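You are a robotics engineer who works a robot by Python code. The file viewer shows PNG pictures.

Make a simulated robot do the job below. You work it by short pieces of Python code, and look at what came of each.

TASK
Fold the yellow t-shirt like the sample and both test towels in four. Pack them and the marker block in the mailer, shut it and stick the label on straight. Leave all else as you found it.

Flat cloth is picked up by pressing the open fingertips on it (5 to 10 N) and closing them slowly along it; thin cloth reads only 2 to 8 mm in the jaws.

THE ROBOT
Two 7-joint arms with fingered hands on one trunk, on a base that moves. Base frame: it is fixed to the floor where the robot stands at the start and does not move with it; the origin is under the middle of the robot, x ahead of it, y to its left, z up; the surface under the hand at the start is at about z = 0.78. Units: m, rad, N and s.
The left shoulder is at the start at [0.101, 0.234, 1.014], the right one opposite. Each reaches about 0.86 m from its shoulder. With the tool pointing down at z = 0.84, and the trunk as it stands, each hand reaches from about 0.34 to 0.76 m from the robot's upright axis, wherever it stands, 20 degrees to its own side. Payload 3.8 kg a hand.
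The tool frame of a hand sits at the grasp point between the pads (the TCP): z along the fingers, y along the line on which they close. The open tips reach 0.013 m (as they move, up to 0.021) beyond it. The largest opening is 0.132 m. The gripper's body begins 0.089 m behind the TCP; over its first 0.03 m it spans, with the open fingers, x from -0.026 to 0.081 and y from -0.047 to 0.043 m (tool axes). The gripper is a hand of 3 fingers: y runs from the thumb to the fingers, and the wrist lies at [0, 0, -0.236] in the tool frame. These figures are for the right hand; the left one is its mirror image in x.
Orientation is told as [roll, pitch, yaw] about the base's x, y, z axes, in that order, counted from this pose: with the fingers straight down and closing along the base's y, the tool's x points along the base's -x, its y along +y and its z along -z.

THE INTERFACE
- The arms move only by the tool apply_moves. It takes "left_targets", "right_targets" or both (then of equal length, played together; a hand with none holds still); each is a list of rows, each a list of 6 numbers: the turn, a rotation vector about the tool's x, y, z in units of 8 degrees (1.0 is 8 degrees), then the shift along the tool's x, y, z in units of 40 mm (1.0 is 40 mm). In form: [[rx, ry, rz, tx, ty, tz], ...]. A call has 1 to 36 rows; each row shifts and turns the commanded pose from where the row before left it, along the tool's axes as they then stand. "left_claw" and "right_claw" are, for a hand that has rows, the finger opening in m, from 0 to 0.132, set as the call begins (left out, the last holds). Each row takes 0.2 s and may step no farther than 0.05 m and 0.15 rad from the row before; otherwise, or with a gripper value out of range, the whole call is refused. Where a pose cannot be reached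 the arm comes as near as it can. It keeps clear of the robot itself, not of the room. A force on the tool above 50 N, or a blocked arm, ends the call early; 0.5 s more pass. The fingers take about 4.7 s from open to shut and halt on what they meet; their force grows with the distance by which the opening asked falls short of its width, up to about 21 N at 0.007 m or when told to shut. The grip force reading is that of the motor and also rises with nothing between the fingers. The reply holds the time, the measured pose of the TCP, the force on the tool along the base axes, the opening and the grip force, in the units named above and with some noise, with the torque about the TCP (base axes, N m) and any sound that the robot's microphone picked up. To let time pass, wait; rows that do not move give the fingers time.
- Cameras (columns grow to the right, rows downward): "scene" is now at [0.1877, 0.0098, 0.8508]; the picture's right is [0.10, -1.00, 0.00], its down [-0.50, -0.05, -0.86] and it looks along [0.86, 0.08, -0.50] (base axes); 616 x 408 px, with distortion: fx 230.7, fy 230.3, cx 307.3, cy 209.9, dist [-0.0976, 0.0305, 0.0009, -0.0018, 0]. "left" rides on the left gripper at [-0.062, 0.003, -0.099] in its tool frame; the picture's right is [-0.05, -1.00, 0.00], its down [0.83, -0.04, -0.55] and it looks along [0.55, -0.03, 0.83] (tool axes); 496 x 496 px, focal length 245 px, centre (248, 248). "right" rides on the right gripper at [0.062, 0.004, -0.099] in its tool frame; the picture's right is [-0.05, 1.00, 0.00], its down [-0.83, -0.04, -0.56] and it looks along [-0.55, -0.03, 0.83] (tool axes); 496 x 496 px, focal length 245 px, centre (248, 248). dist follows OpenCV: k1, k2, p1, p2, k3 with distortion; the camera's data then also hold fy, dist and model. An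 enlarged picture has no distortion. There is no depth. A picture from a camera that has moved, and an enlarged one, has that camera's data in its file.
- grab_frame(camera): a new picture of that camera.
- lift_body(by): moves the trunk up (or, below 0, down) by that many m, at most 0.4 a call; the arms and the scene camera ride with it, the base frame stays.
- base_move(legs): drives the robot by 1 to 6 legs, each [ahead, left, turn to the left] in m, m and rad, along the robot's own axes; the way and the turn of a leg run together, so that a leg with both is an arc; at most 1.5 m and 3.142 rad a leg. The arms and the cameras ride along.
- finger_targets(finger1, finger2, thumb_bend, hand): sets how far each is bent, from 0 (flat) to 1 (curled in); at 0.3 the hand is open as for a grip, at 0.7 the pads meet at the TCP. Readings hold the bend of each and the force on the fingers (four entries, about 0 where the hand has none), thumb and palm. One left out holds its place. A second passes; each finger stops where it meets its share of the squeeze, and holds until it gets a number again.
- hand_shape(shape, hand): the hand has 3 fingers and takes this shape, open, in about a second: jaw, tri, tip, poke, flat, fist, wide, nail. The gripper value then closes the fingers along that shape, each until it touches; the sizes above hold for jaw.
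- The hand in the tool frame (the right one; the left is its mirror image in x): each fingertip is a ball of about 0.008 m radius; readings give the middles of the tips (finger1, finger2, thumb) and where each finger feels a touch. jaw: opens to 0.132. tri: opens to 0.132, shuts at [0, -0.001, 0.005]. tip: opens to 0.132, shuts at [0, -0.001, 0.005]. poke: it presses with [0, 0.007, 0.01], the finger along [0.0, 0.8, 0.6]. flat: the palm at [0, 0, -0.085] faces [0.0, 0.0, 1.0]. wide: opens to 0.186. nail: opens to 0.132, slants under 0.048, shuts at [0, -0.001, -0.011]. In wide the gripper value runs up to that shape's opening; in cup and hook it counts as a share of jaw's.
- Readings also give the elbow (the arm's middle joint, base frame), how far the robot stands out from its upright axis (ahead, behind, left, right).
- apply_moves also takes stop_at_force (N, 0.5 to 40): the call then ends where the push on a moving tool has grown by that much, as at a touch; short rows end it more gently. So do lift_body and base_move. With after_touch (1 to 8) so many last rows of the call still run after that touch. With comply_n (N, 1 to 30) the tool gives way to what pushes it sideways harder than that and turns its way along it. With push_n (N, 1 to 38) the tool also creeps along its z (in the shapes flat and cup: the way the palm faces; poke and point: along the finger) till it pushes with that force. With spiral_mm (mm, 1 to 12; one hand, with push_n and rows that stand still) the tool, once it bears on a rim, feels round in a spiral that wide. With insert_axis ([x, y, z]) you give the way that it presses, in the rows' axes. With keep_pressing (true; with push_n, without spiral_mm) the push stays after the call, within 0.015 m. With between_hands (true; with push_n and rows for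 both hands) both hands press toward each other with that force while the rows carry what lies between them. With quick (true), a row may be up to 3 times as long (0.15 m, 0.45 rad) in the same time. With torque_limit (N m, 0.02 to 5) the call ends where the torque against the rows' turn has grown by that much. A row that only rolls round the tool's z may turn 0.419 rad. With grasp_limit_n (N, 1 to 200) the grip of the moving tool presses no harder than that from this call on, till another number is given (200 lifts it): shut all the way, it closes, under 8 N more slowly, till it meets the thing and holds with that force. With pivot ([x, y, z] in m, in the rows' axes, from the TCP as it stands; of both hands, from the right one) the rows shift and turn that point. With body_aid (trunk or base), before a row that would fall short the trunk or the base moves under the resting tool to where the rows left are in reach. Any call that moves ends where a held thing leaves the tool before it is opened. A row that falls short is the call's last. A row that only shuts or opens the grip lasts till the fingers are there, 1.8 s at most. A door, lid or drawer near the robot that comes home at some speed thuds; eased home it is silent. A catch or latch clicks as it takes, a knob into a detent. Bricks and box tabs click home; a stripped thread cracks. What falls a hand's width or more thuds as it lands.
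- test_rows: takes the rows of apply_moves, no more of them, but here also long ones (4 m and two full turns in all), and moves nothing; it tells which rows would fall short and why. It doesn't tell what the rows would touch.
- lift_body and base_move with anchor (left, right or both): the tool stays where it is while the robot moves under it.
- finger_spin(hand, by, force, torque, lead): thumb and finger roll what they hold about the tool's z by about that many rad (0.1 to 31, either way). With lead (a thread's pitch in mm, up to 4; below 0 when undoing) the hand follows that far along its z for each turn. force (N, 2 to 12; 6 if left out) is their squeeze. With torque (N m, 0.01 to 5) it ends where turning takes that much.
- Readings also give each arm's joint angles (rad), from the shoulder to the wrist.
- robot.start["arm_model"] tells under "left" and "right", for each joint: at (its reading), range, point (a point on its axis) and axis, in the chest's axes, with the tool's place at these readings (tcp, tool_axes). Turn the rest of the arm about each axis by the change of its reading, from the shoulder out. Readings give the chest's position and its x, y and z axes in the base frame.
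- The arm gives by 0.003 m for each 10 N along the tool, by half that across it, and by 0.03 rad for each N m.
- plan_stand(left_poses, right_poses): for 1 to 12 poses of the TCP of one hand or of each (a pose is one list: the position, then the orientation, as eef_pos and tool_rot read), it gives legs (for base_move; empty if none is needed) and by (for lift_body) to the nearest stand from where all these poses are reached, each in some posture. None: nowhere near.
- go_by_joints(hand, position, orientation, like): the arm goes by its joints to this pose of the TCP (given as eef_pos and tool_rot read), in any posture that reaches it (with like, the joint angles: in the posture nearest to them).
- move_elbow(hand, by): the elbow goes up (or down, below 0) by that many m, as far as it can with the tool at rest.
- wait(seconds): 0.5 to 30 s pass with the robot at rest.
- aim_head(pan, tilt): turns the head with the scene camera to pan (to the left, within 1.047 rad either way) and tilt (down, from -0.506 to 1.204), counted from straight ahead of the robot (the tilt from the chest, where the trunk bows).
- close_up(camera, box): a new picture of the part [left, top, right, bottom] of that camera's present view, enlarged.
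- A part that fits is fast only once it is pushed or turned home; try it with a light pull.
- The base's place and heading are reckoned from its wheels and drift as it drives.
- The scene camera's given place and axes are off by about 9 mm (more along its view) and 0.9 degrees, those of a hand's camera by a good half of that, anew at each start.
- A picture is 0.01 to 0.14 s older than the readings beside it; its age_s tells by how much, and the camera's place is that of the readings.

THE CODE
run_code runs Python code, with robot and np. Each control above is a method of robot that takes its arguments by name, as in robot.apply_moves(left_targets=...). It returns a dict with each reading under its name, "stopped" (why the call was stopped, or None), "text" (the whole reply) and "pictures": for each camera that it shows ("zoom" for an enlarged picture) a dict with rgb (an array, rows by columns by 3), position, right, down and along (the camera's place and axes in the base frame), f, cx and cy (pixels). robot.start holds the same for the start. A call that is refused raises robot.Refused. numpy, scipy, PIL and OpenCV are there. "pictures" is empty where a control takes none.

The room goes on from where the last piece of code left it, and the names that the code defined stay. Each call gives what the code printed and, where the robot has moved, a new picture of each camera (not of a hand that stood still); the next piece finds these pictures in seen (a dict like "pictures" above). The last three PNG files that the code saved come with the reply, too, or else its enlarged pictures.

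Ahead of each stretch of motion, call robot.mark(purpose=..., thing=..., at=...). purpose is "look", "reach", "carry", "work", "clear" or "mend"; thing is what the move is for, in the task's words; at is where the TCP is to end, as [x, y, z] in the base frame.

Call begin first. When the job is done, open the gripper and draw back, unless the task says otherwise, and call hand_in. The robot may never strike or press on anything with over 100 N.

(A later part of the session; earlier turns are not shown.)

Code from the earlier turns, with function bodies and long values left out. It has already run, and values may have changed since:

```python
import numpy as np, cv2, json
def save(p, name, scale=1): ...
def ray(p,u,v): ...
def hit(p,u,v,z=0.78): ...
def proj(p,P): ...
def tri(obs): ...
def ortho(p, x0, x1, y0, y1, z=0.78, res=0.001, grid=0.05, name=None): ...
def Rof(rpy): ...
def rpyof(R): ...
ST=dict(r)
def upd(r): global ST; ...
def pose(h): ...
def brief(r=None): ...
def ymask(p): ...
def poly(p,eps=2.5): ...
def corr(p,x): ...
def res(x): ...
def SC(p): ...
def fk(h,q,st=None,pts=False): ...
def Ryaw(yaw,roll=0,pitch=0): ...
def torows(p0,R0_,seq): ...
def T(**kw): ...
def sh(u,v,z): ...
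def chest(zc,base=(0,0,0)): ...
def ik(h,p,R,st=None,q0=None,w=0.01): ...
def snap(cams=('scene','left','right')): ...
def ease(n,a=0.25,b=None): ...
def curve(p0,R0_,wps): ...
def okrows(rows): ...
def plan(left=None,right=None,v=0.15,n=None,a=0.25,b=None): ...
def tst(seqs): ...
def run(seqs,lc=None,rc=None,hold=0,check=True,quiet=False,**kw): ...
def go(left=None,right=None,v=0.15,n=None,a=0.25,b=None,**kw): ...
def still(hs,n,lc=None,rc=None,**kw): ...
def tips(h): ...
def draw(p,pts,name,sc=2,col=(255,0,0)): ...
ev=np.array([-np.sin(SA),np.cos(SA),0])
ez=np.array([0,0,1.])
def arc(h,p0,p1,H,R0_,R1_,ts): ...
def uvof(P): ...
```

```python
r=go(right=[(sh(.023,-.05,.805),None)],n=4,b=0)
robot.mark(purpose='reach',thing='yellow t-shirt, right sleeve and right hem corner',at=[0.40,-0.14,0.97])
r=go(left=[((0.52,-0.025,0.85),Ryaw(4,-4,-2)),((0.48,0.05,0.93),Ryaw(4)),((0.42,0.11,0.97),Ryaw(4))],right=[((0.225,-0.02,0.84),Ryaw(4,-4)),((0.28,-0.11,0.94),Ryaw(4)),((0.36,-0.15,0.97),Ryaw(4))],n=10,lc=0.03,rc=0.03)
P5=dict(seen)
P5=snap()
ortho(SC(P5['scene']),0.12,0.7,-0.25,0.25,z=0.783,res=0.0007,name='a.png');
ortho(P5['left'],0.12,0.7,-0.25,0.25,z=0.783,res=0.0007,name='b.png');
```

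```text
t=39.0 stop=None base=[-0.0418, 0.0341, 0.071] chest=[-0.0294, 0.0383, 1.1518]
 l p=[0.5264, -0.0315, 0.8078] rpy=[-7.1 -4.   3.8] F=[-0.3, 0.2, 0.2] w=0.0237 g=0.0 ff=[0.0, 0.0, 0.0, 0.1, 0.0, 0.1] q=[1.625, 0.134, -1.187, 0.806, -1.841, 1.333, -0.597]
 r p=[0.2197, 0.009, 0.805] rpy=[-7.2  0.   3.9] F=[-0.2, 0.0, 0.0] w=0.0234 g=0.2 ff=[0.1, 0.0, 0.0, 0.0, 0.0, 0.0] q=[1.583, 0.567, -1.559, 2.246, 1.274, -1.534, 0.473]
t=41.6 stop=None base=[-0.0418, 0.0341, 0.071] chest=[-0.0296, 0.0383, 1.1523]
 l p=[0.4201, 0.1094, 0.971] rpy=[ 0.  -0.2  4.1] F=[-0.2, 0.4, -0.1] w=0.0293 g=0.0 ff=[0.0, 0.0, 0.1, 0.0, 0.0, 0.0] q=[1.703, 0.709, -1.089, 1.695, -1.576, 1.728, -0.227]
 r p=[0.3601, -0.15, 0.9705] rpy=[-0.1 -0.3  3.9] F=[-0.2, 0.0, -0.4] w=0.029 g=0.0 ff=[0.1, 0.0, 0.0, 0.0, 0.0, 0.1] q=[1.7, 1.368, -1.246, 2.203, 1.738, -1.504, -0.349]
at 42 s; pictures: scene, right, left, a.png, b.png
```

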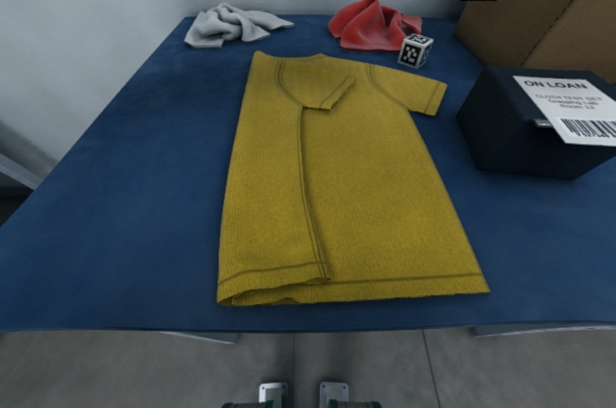

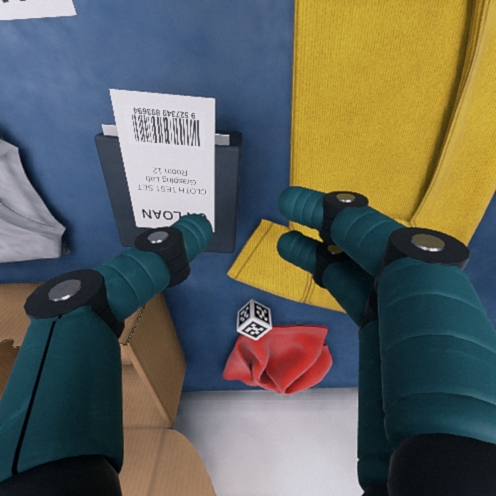

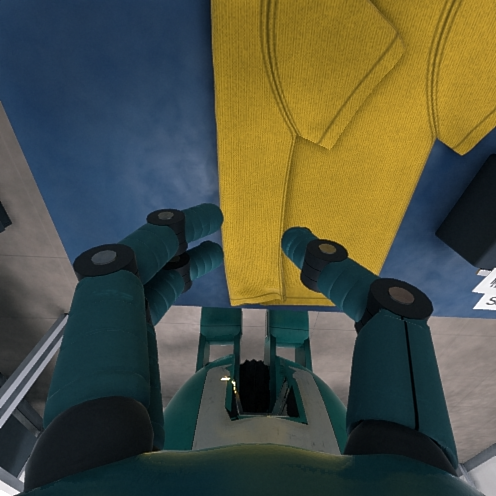

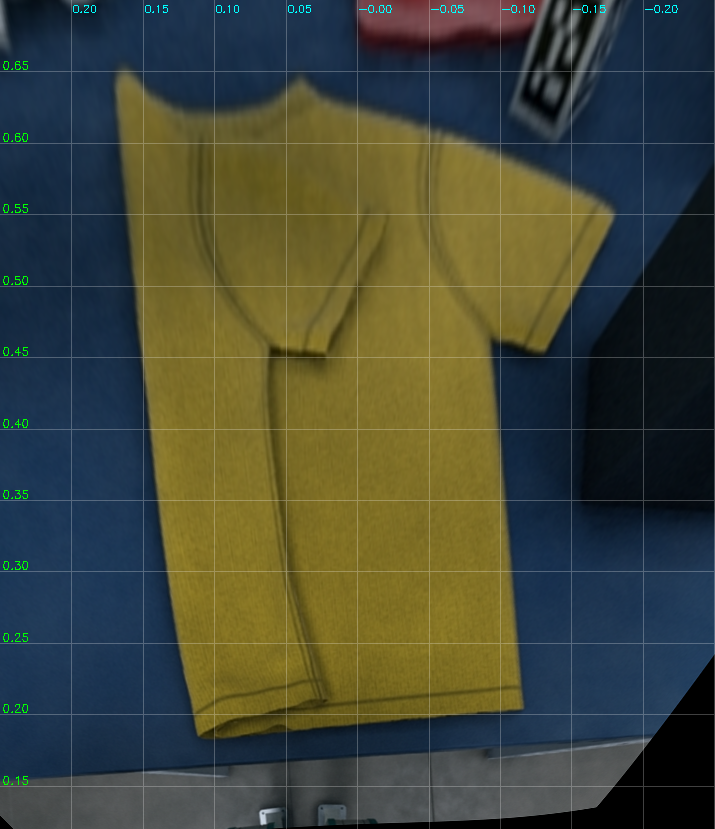

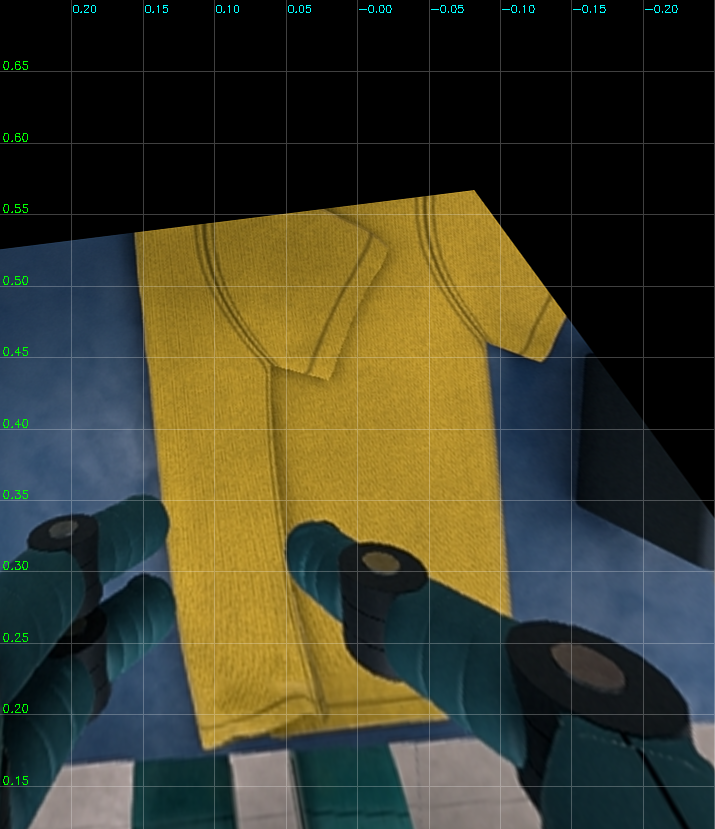

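```python
print('sleeve tip',uvof(hit(P5['right'],227,274,0.782)),'hem',uvof(hit(SC(P5['scene']),489.5,292.5,0.782)))
robot.mark(purpose='reach',thing='yellow t-shirt, right sleeve and right hem corner',at=list(sh(.33,-.2375,.80)))
sq=plan(left=[((0.30,0.02,0.93),Ryaw(4)),(sh(.03,-.15,.85),Ryaw(4)),(sh(.024,-.1555,.815),Ryaw(4))],right=[((0.47,-0.158,0.93),Ryaw(4)),(sh(.328,-.2375,.86),Ryaw(4,0,-3)),(sh(.330,-.2375,.815),Ryaw(4,0,-3))],n=13)
r=run(sq,lc=0.022,rc=0.022)
for h,nm in(('left','a.png'),('right','b.png')):
    t=tips(h);t2=t.copy();t2[:,2]=0.782;draw(seen[h],np.vstack([t,t2]),nm)
```

```text
sleeve tip [ 0.3293 -0.2593] hem [-0.0024 -0.1741]
t=44.7 stop=None base=[-0.0418, 0.0342, 0.071] chest=[-0.0295, 0.0384, 1.152]
 l p=[0.2273, -0.0953, 0.8149] rpy=[0.1 0.2 4.1] F=[-0.4, 0.1, 0.3] w=0.0206 g=0.1 ff=[0.0, 0.0, 0.0, 0.0, 0.0, 0.0] q=[1.627, 0.072, -1.407, 1.71, -1.857, 1.538, 0.401]
 r p=[0.539, -0.155, 0.8145] rpy=[-0.1 -2.7  4.1] F=[0.0, 0.0, -0.3] w=0.0217 g=0.1 ff=[0.0, 0.0, 0.1, 0.1, 0.0, 0.1] q=[1.517, 0.974, -1.384, 1.412, 1.501, -1.279, -0.794]
at 45 s; pictures: scene, right, left, a.png, b.png
```

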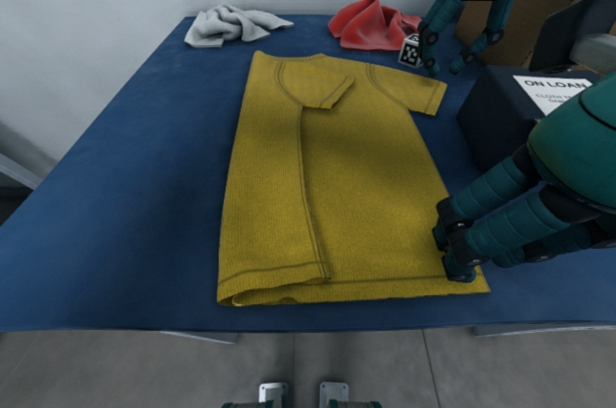

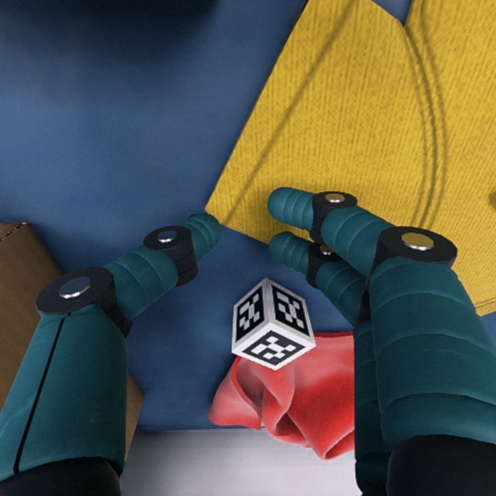

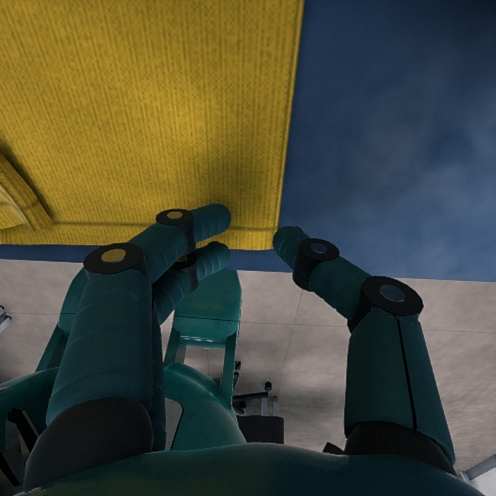

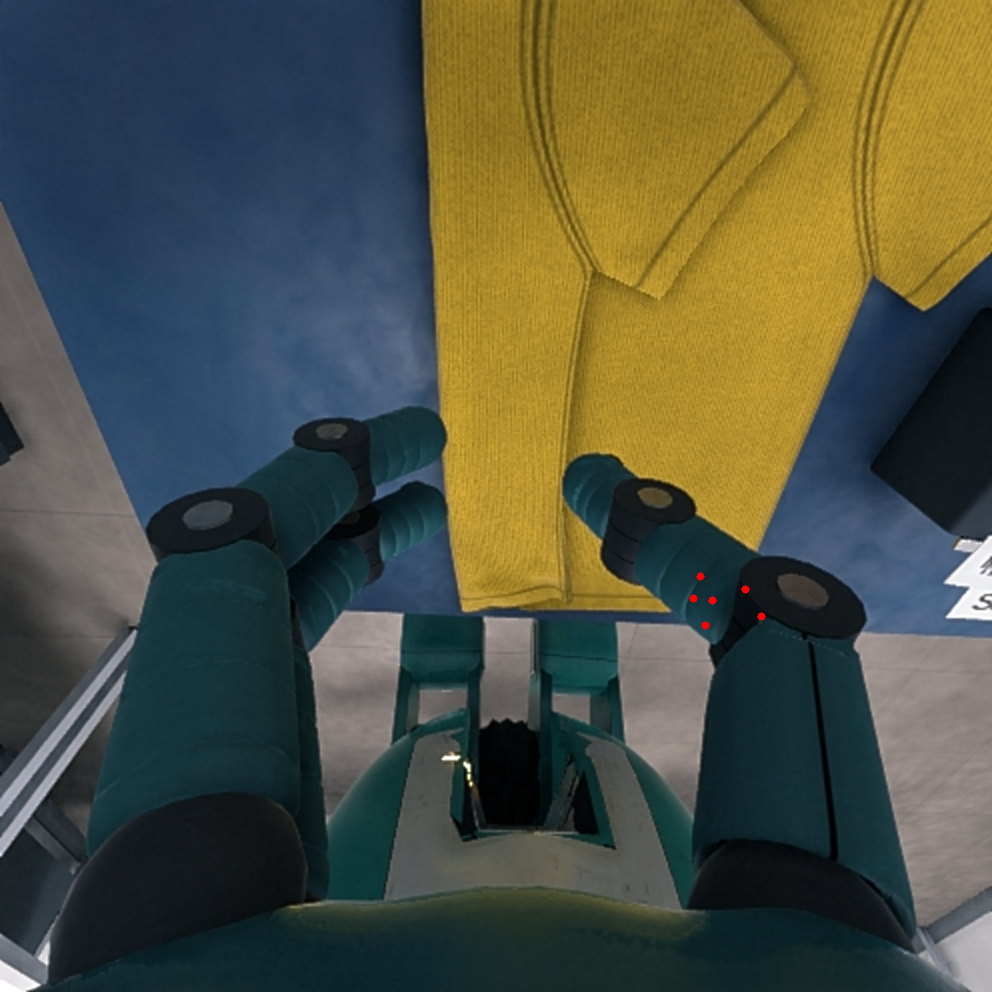

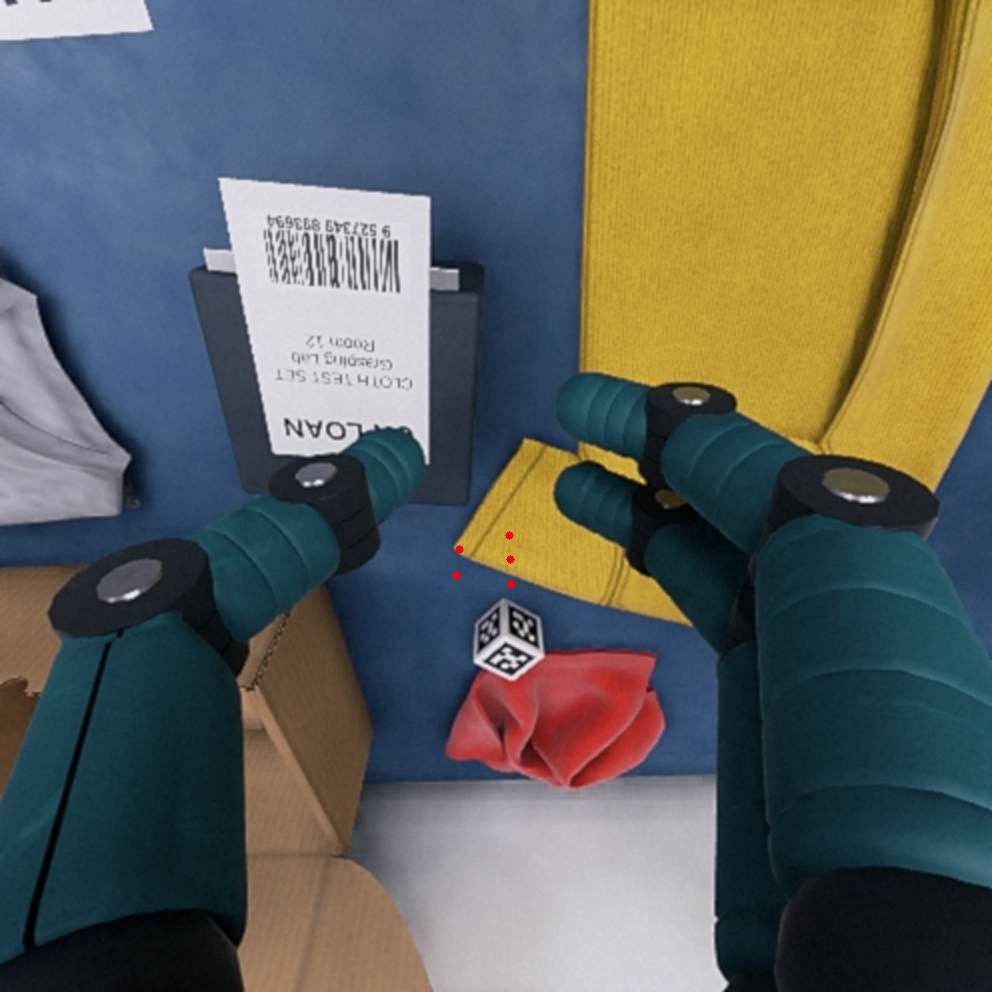

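```python
hc=uvof(hit(seen['left'],272.5,249,0.782));he=uvof(hit(seen['left'],278,222,0.782));stp=uvof(hit(seen['right'],204.5,209,0.782));print(hc,he,stp)
r=go(left=[(sh(hc[0]+.024,he[1]+0.0195-0.001,.800),Ryaw(4))],right=[(sh(stp[0]-.001,stp[1]+0.0195+0.004,.799),Ryaw(4,0,-3))],n=3)
r=still(['left','right'],4,push_n=6)
sq={}
for h in('left','right'):
    p,R=pose(h);sq[h]=[(p+ev*0.014*min(1,(i+1)/4),R) for i in range(7)]
r=run(sq,lc=0,rc=0,push_n=6,check=False)
for c,nm,box in(('left','a.png',[150,150,350,350]),('right','b.png',[150,130,350,330])):
    save(robot.close_up(camera=c,box=box)['pictures']['zoom'],nm,1.4)
print(uvof(pose('left')[0]),uvof(pose('right')[0]))
```

```text
[-0.0024 -0.1718] [ 0.0174 -0.1729] [ 0.3288 -0.2606]
t=45.6 stop=None base=[-0.0418, 0.0342, 0.071] chest=[-0.0294, 0.0384, 1.1519]
 l p=[0.226, -0.0949, 0.8002] rpy=[0.1 0.2 4.1] F=[-0.1, -0.2, 0.1] w=0.0206 g=0.0 ff=[0.0, 0.0, 0.0, 0.0, 0.0, 0.0] q=[1.606, 0.065, -1.435, 1.696, -1.88, 1.517, 0.398]
 r p=[0.5373, -0.1563, 0.7983] rpy=[-0.1 -3.2  4.1] F=[0.0, -0.1, -0.2] w=0.0217 g=0.0 ff=[0.0, 0.1, 0.0, 0.1, 0.1, 0.1] q=[1.489, 0.967, -1.389, 1.412, 1.475, -1.248, -0.787]
t=46.9 stop=None base=[-0.0418, 0.0342, 0.071] chest=[-0.0303, 0.0388, 1.1522]
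 l p=[0.226, -0.0948, 0.7979] rpy=[0.2 0.1 4.1] F=[0.3, 1.1, 5.8] w=0.021 g=0.0 ff=[0.0, 0.0, 0.0, 0.1, 0.1, 0.0] q=[1.602, 0.063, -1.438, 1.691, -1.883, 1.515, 0.394]
 r p=[0.5373, -0.1556, 0.7927] rpy=[ 0.1 -3.2  4.1] F=[-0.9, 0.1, 7.9] w=0.0224 g=0.0 ff=[0.0, 0.0, 0.0, 0.0, 0.0, 0.0] q=[1.477, 0.958, -1.389, 1.4, 1.47, -1.237, -0.794]
t=48.8 stop=None base=[-0.0418, 0.0341, 0.071] chest=[-0.0298, 0.0385, 1.1519]
 l p=[0.2247, -0.0817, 0.7983] rpy=[-0.1  0.2  3.5] F=[-0.2, -0.7, 4.2] w=0.0 g=21.2 ff=[0.1, 0.0, 0.1, 0.0, 0.1, 0.0] q=[1.595, 0.105, -1.443, 1.751, -1.888, 1.511, 0.401]
 r p=[0.5368, -0.1422, 0.7929] rpy=[ 0.1 -3.3  4.1] F=[0.1, 0.3, 0.7] w=0.0 g=20.5 ff=[0.0, 0.1, 0.0, 0.0, 0.1, 0.0] q=[1.485, 0.934, -1.386, 1.4, 1.461, -1.246, -0.768]
[ 0.0213 -0.141 ] [ 0.3284 -0.2232]
at 50 s; pictures: scene, right, left, a.png, b.png
```

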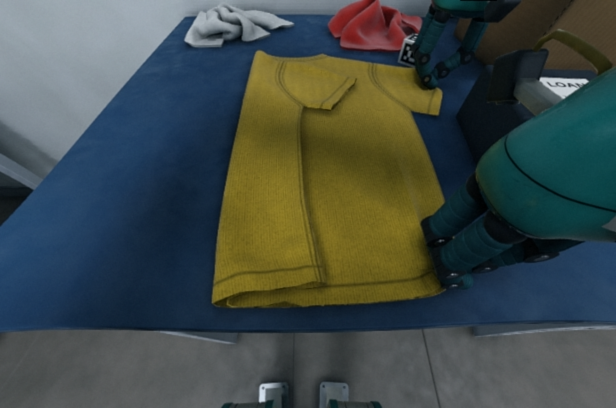

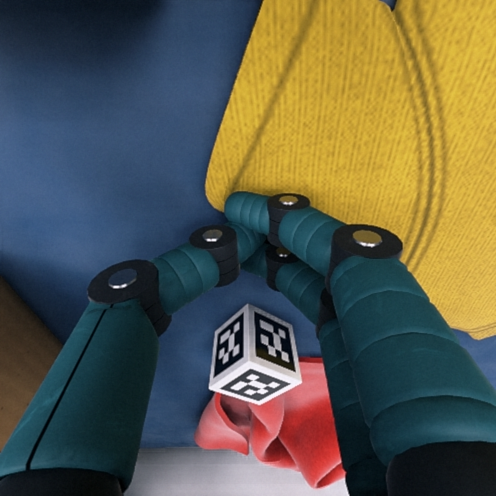

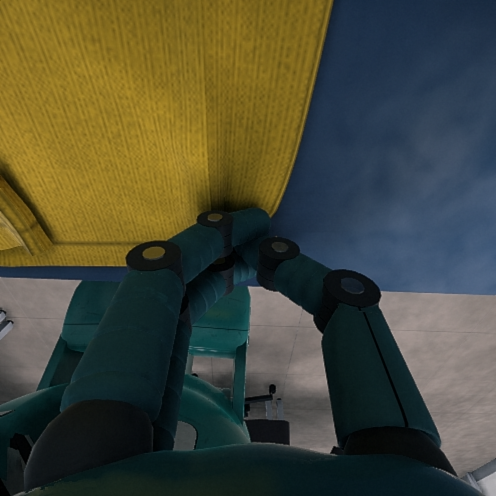

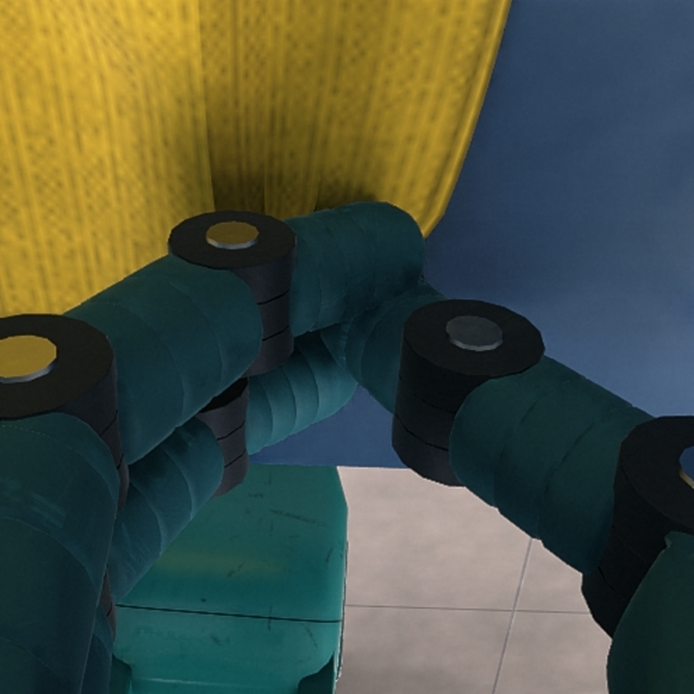

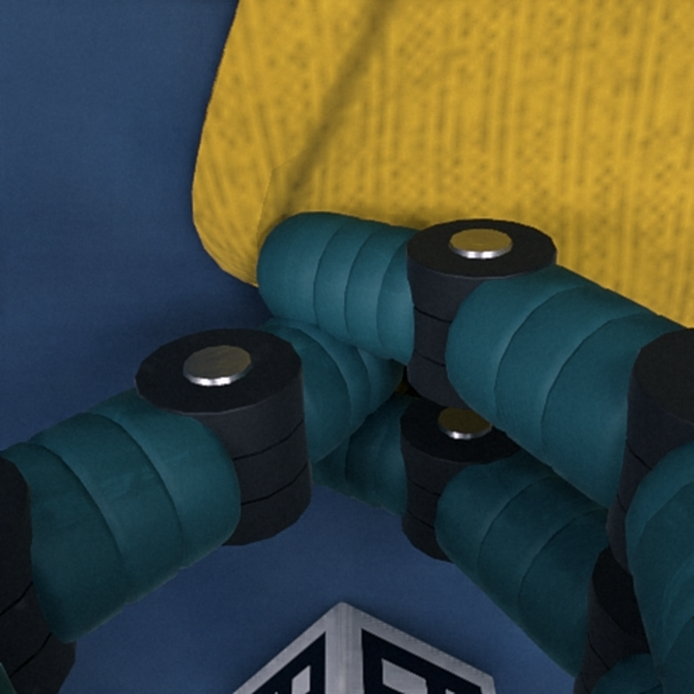

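```python
print(ST['left_fingertips'],ST['right_fingertips'],ST['left_bend'],ST['right_bend'])
save(robot.close_up(camera='scene',box=[390,200,520,320])['pictures']['zoom'],'a.png',1.4)
save(robot.close_up(camera='scene',box=[390,50,470,125])['pictures']['zoom'],'b.png',1.4)
z=robot.close_up(camera='left',box=[170,180,310,320])['pictures']['zoom']
save(np.clip(z['rgb'].astype(float)*2,0,255),'c.png',1.4)
```

```text
[[-0.0127, -0.002, 0.002], [0.0126, 0.0058, 0.0041], [0.0004, -0.0037, 0.0046]] [[0.0119, 0.0024, 0.0041], [-0.0118, -0.0023, 0.0022], [0.0003, -0.0002, 0.0025]] [0.74, 0.71, 0.7] [0.72, 0.74, 0.7]
at 50 s; pictures: a.png, b.png, c.png
```

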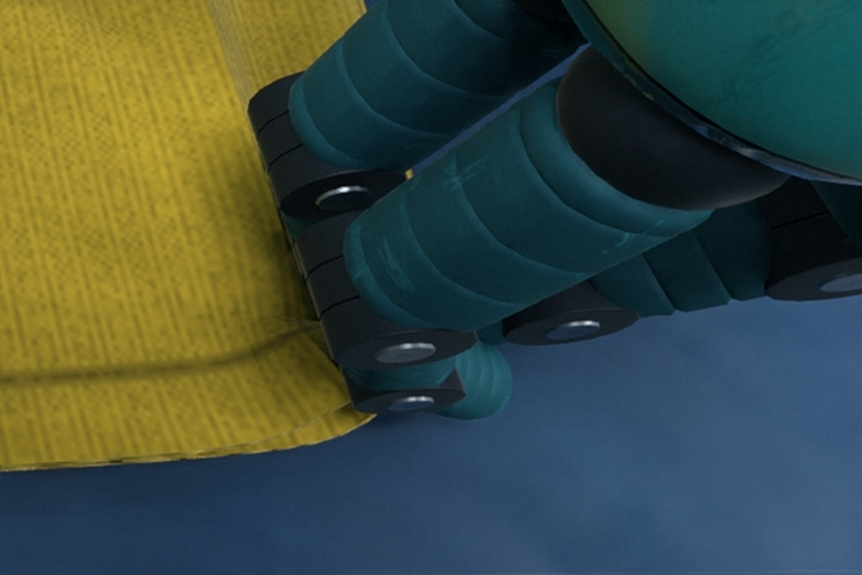

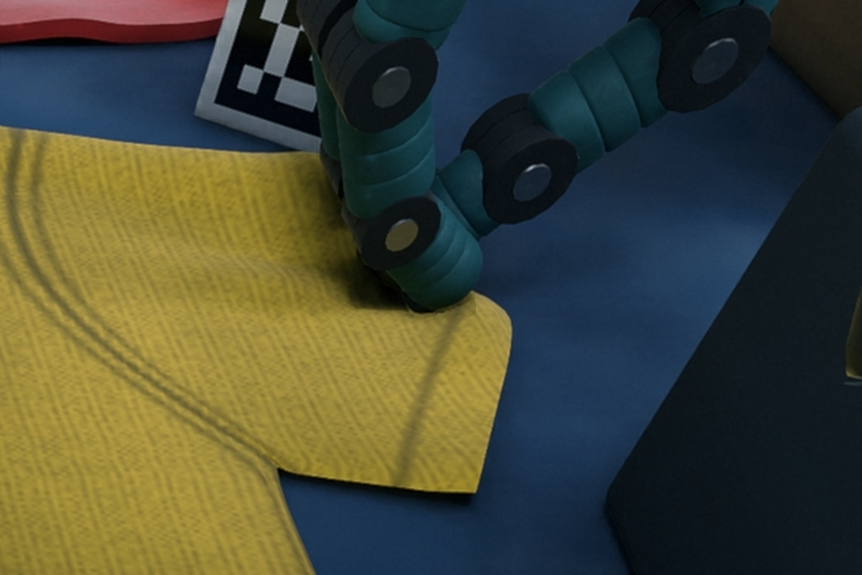

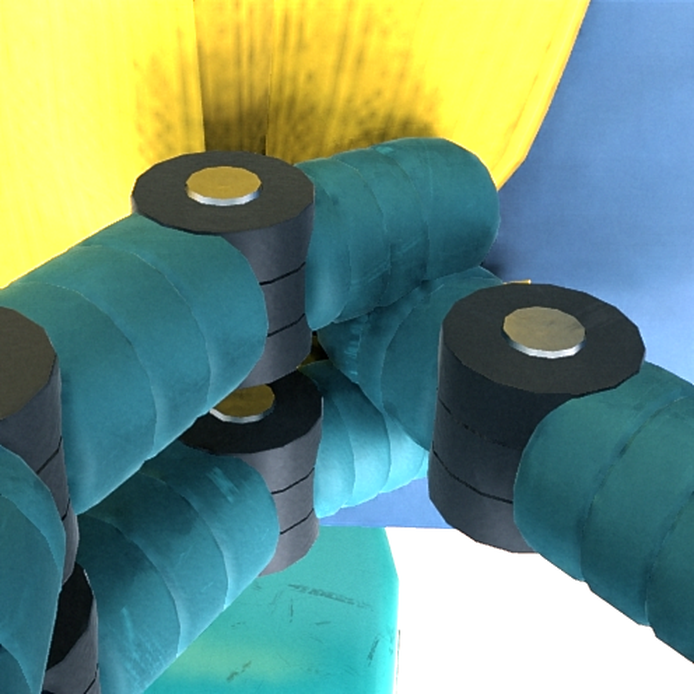

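```python
robot.mark(purpose='work',thing='yellow t-shirt, fold right side in',at=list(sh(.33,-.22,.81)))
r=go(left=[(pose('left')[0]+ez*.015,None)],right=[(pose('right')[0]+ez*.015,None)],n=3)
save(robot.close_up(camera='scene',box=[390,200,520,320])['pictures']['zoom'],'a.png',1.4)
save(robot.close_up(camera='scene',box=[390,50,470,125])['pictures']['zoom'],'b.png',1.4)
```

```text
t=51.4 stop=None base=[-0.0418, 0.0342, 0.071] chest=[-0.0295, 0.0384, 1.152]
 l p=[0.2255, -0.081, 0.8109] rpy=[0.  0.1 3.6] F=[-0.2, 0.0, 0.3] w=0.0 g=3.0 ff=[0.0, 0.1, 0.0, 0.0, 0.0, 0.0] q=[1.614, 0.112, -1.422, 1.768, -1.868, 1.531, 0.41]
 r p=[0.537, -0.1424, 0.8054] rpy=[ 0.1 -3.3  4.1] F=[-0.1, 0.0, -0.4] w=0.0 g=20.9 ff=[0.1, 0.0, 0.0, 0.0, 0.1, 0.0] q=[1.499, 0.948, -1.375, 1.417, 1.47, -1.269, -0.763]
at 52 s; pictures: scene, right, left, a.png, b.png
```

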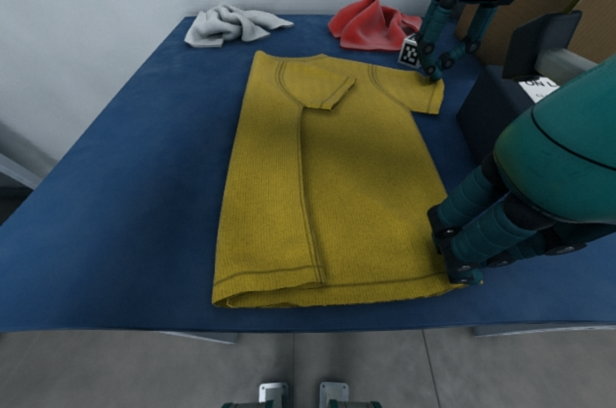

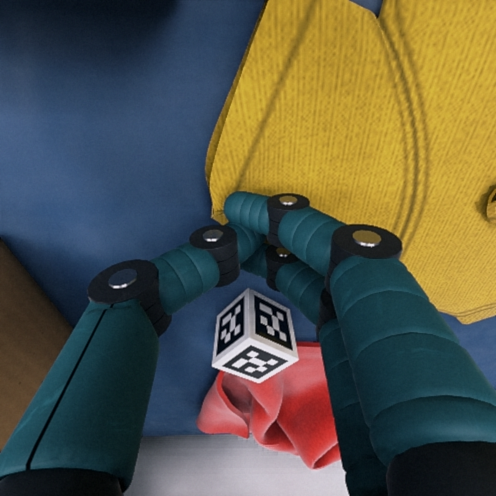

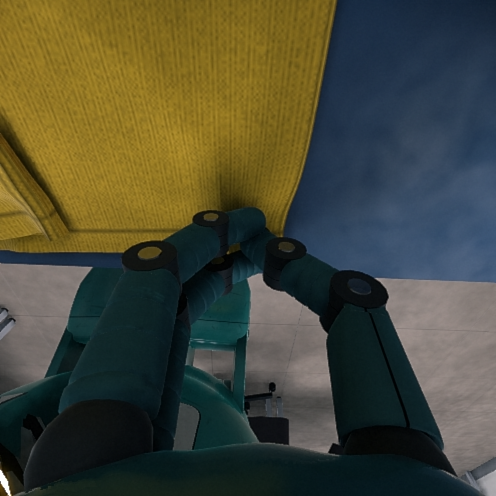

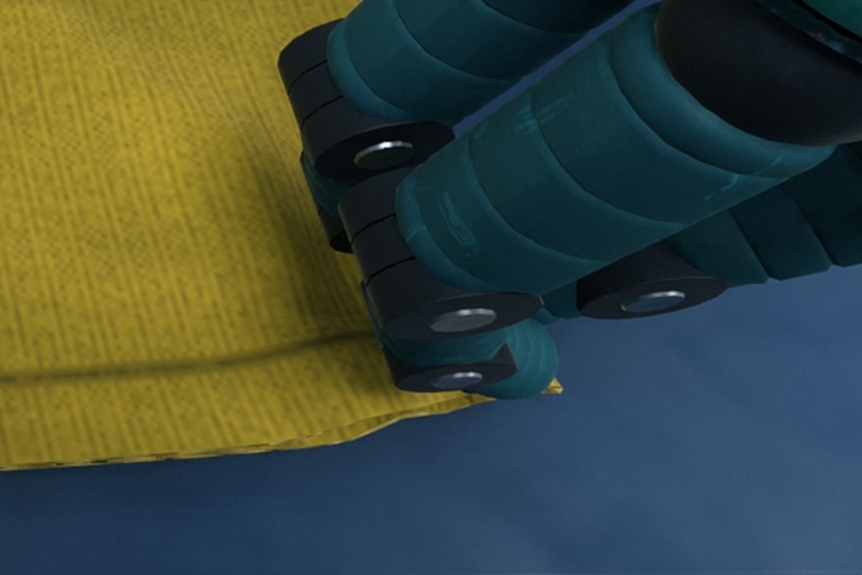

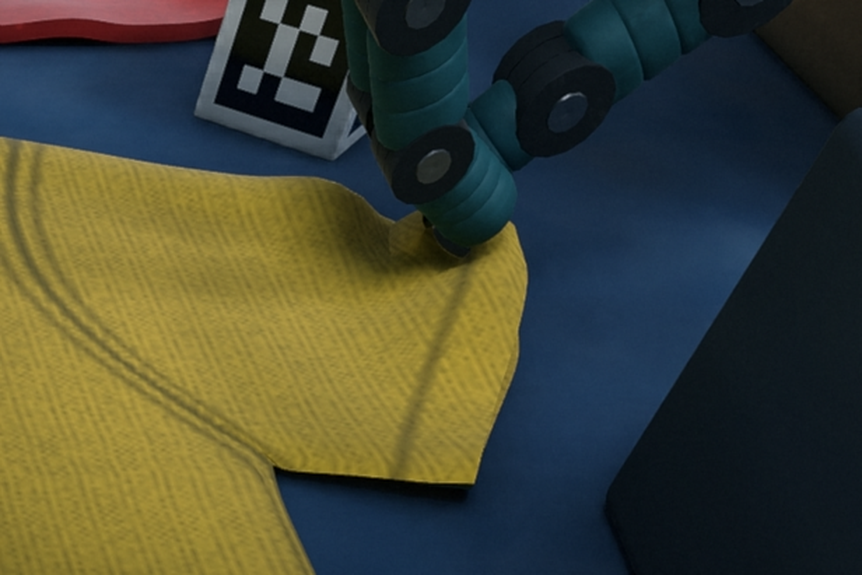

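```python
he=uvof(hit(seen['left'],297,190,0.782));print(he,uvof(hit(seen['left'],317,110,0.782)))
robot.mark(purpose='mend',thing='yellow t-shirt, right hem corner',at=list(sh(.025,-.138,.798)))
r=go(left=[(sh(.025,-.1385,.811),Ryaw(4)),(sh(.025,-.1385,.808),Ryaw(4))],n=7,lc=0.033)
z=robot.grab_frame(camera='left')['pictures']['left'];t=tips('left');t2=t.copy();t2[:,2]=0.782;draw(z,t2,'a.png')
save(robot.close_up(camera='right',box=[150,130,350,330])['pictures']['zoom'],'b.png',1.4)
```

```text
[ 0.0377 -0.1661] [ 0.0758 -0.1692]
t=53.2 stop=None base=[-0.0418, 0.0342, 0.071] chest=[-0.0295, 0.0384, 1.152]
 l p=[0.228, -0.0786, 0.8083] rpy=[0.1 0.1 4. ] F=[-0.2, 0.1, -0.1] w=0.0335 g=0.1 ff=[0.0, 0.0, 0.0, 0.1, 0.0, 0.1] q=[1.609, 0.119, -1.426, 1.766, -1.871, 1.527, 0.41]
 r p=[0.5369, -0.1424, 0.8053] rpy=[ 0.1 -3.2  4.1] F=[-0.3, 0.0, -0.4] w=0.0 g=21.3 ff=[0.0, 0.0, 0.1, 0.1, 0.1, 0.0] q=[1.499, 0.948, -1.375, 1.417, 1.47, -1.269, -0.763]
at 53 s; pictures: scene, left, a.png, b.png
```

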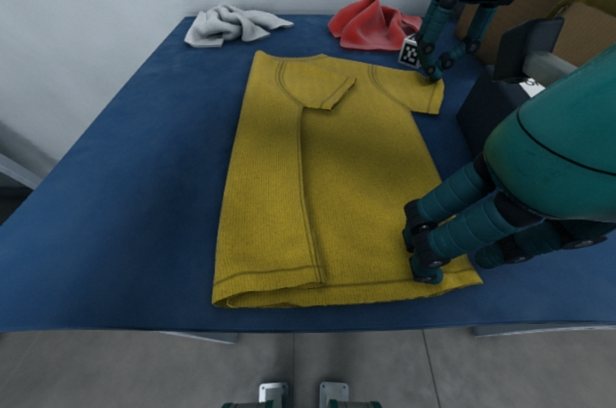

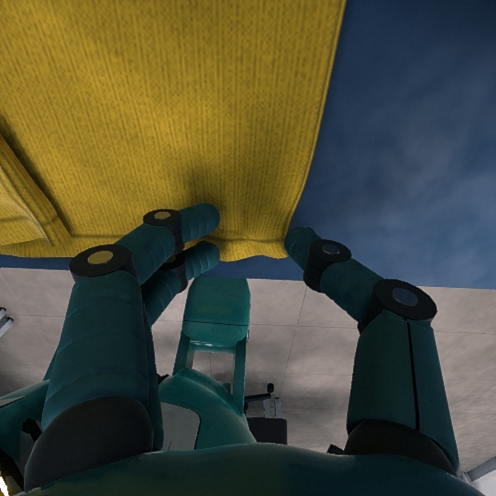

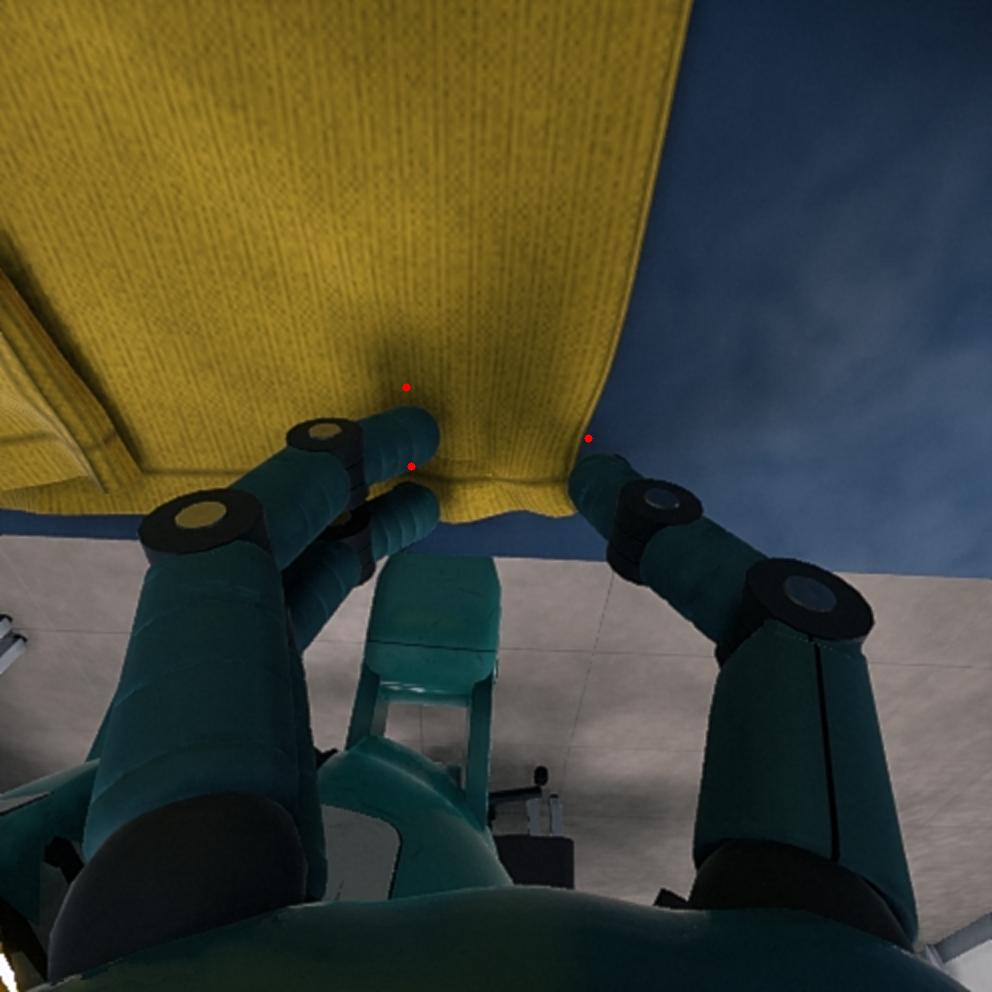

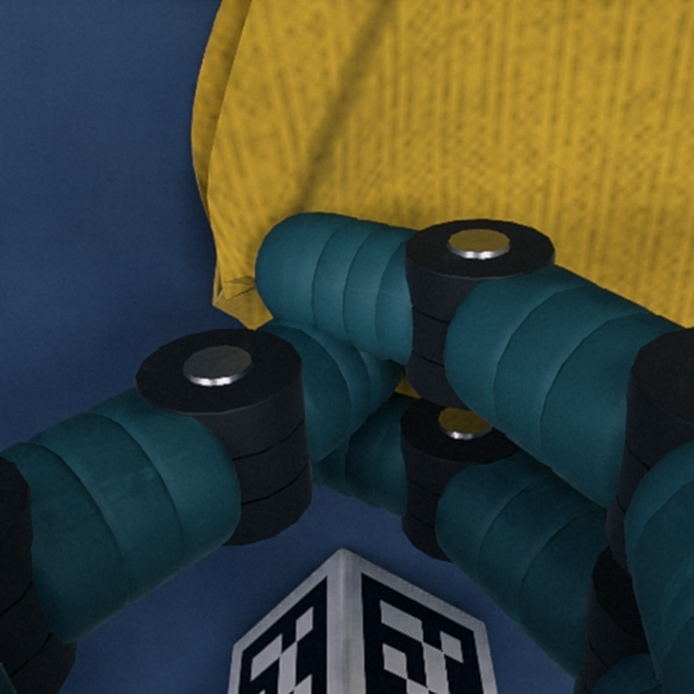

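```python
r=go(left=[(sh(.026,-.1325,.7995),Ryaw(4))],n=3)
r=still(['left'],4,push_n=7)
p,R=pose('left');sq={'left':[(p+ev*0.012*min(1,(i+1)/6),R) for i in range(9)]}
r=run(sq,lc=0,push_n=7,check=False)
print(ST['left_fingertips'],uvof(pose('left')[0]))
save(robot.close_up(camera='left',box=[150,150,350,350])['pictures']['zoom'],'a.png',1.4)
save(robot.close_up(camera='scene',box=[370,200,500,320])['pictures']['zoom'],'b.png',1.4)
```

```text
t=54.1 stop=None base=[-0.0418, 0.0341, 0.071] chest=[-0.0296, 0.0384, 1.152]
 l p=[0.2291, -0.0735, 0.7992] rpy=[ 0.  -0.4  4. ] F=[0.0, -0.1, 0.8] w=0.0333 g=0.0 ff=[0.0, 0.1, 0.0, 0.1, 0.0, 0.0] q=[1.595, 0.129, -1.447, 1.775, -1.894, 1.515, 0.414]
 r p=[0.5369, -0.1424, 0.8053] rpy=[ 0.1 -3.3  4.1] F=[-0.1, 0.0, -0.4] w=0.0 g=20.7 ff=[0.0, 0.0, 0.1, 0.0, 0.0, 0.1] q=[1.499, 0.948, -1.375, 1.417, 1.47, -1.269, -0.763]
t=55.4 stop=None base=[-0.0418, 0.0342, 0.071] chest=[-0.0299, 0.0386, 1.1521]
 l p=[0.2289, -0.073, 0.7976] rpy=[ 0.3 -0.4  4. ] F=[-0.7, 0.7, 8.6] w=0.0333 g=0.2 ff=[0.0, 0.1, 0.1, 0.1, 0.1, 0.1] q=[1.593, 0.127, -1.45, 1.77, -1.894, 1.515, 0.412]
 r p=[0.5365, -0.1427, 0.8051] rpy=[ 0.  -3.2  4.1] F=[-0.4, -0.2, -0.4] w=0.0 g=20.6 ff=[0.0, 0.1, 0.1, 0.0, 0.0, 0.1] q=[1.497, 0.948, -1.375, 1.417, 1.47, -1.267, -0.763]
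t=57.8 stop=None base=[-0.0418, 0.0341, 0.071] chest=[-0.0297, 0.0384, 1.152]
 l p=[0.2283, -0.0613, 0.7977] rpy=[ 0.1 -0.4  4. ] F=[-0.4, 0.5, 6.2] w=0.0 g=21.3 ff=[0.0, 0.0, 0.0, 0.0, 0.1, 0.0] q=[1.587, 0.164, -1.454, 1.819, -1.901, 1.513, 0.421]
 r p=[0.5365, -0.1433, 0.8049] rpy=[ 0.1 -3.2  4.1] F=[-0.2, 0.0, -0.3] w=0.0 g=21.5 ff=[0.1, 0.0, 0.0, 0.1, 0.1, 0.0] q=[1.497, 0.949, -1.375, 1.419, 1.47, -1.267, -0.763]
[[-0.012, 0.0064, 0.0048], [0.0121, 0.0054, 0.0056], [-0.0007, -0.0085, 0.0048]] [ 0.0263 -0.1209]
at 58 s; pictures: scene, left, a.png, b.png
```

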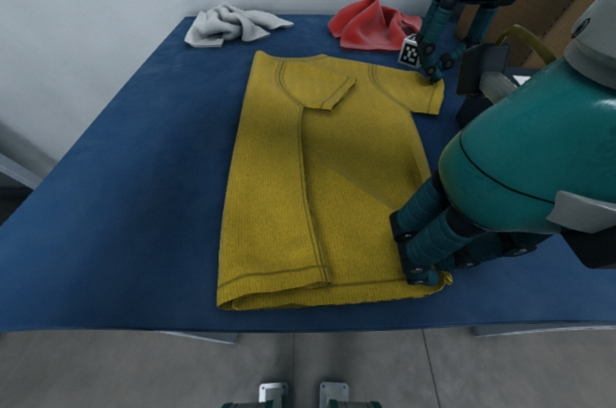

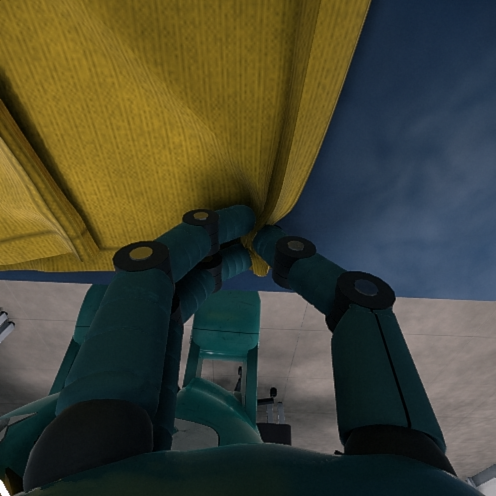

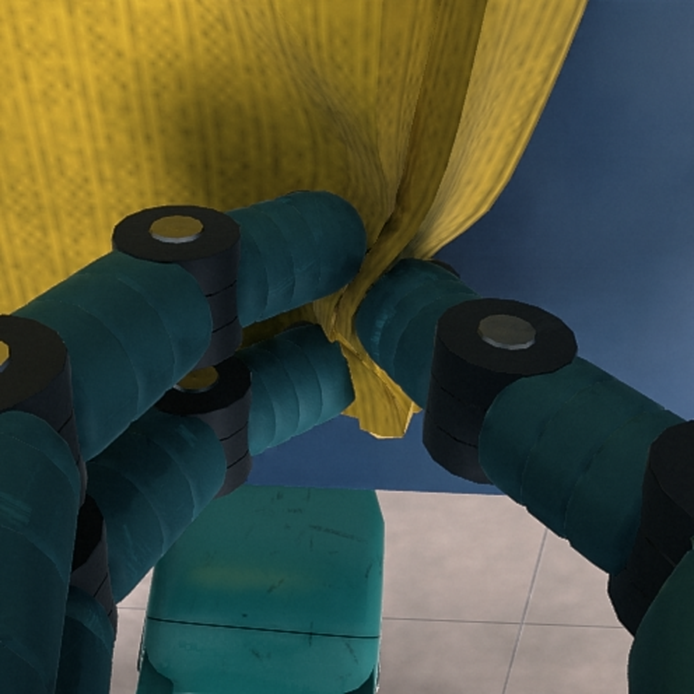

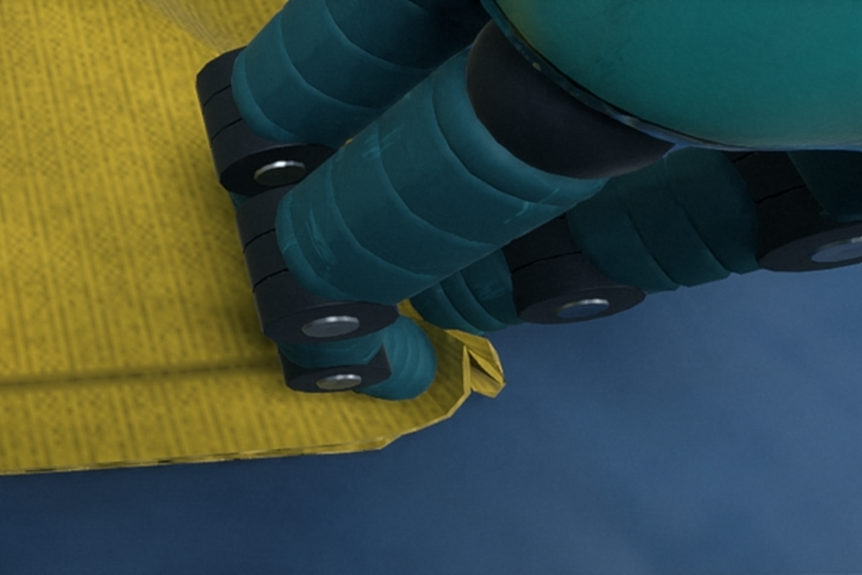

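```python
pl,Rl=pose('left');pr,Rr=pose('right');ts=ease(20,.2)
A={'left':arc('left',pl,sh(.026,-.107,.809),0.010,Rl,Ryaw(4,-12),ts),'right':arc('right',pr,sh(.329,.028,.812),0.085,Rr,Ryaw(4,-5,-10),ts)}
print(tst(A))
robot.mark(purpose='work',thing='yellow t-shirt, fold right side in',at=list(A['right'][-1][0]))
r=run({h:s[:10] for h,s in A.items()})
```

```text
['every row is in reach']
t=60.5 stop=None base=[-0.0418, 0.0341, 0.071] chest=[-0.0297, 0.0381, 1.1523]
 l p=[0.2278, -0.0543, 0.8114] rpy=[-6.2 -0.3  4.3] F=[-0.3, -0.2, 0.0] w=0.0 g=21.2 ff=[0.1, 0.0, 0.0, 0.0, 0.0, 0.0] q=[1.559, 0.262, -1.424, 1.948, -1.951, 1.456, 0.445]
 r p=[0.5286, -0.017, 0.8941] rpy=[-2.5 -6.3  4.1] F=[-0.1, -0.4, -0.3] w=0.0 g=2.6 ff=[0.0, 0.0, 0.0, 0.1, 0.1, 0.1] q=[1.712, 0.737, -1.349, 1.433, 1.461, -1.454, -0.501]
at 60 s; pictures: scene, right, left
```

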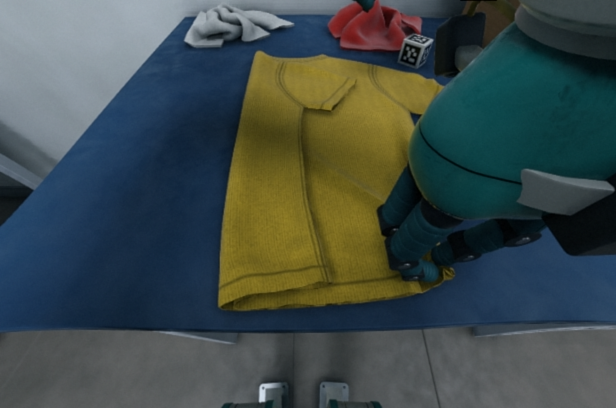

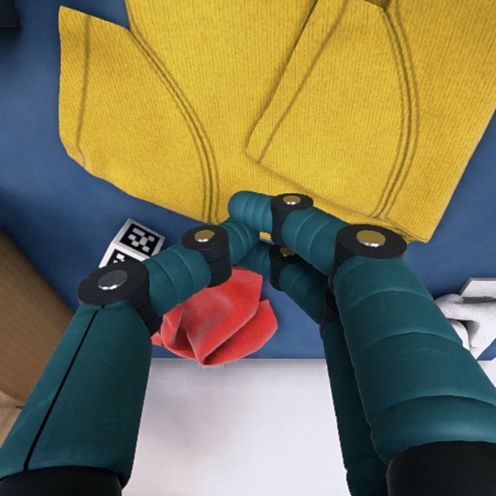

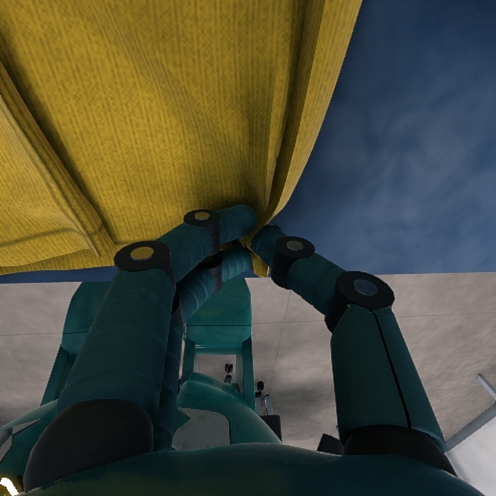

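```python
print([uvof(hit(seen['right'],u,v,0.783)) for u,v in[(68,153),(60,135),(60,7),(85,168),(130,193)]])
tp=uvof(hit(seen['right'],66,149,0.783))
robot.mark(purpose='mend',thing='yellow t-shirt, right sleeve',at=list(sh(tp[0]-.006,tp[1]+.034,.794)))
r=go(right=[(sh(tp[0]-.006,tp[1]+.05,.86),Ryaw(4,0,-3)),(sh(tp[0]-.006,tp[1]+.034,.812),Ryaw(4,0,-3))],n=8,rc=0.034)
z=robot.grab_frame(camera='right')['pictures']['right'];t=tips('right');t2=t.copy();t2[:,2]=0.782;draw(z,t2,'a.png')
```

```text
[array([ 0.3197, -0.2522]), array([ 0.3054, -0.2511]), array([ 0.2341, -0.21  ]), array([ 0.333, -0.244]), array([ 0.3581, -0.2128])]
t=63.1 stop=None base=[-0.0418, 0.0341, 0.071] chest=[-0.0295, 0.0384, 1.152]
 l p=[0.2278, -0.0541, 0.8112] rpy=[-6.2 -0.3  4.3] F=[-0.3, -0.1, -0.1] w=0.0 g=20.7 ff=[0.0, 0.0, 0.0, 0.1, 0.1, 0.1] q=[1.559, 0.262, -1.424, 1.95, -1.951, 1.456, 0.447]
 r p=[0.5181, -0.1379, 0.8123] rpy=[ 0.1 -3.4  3.9] F=[0.0, 0.0, -0.2] w=0.0349 g=0.0 ff=[0.1, 0.1, 0.1, 0.1, 0.0, 0.0] q=[1.492, 0.984, -1.361, 1.524, 1.447, -1.285, -0.688]
at 63 s; pictures: scene, right, a.png
```

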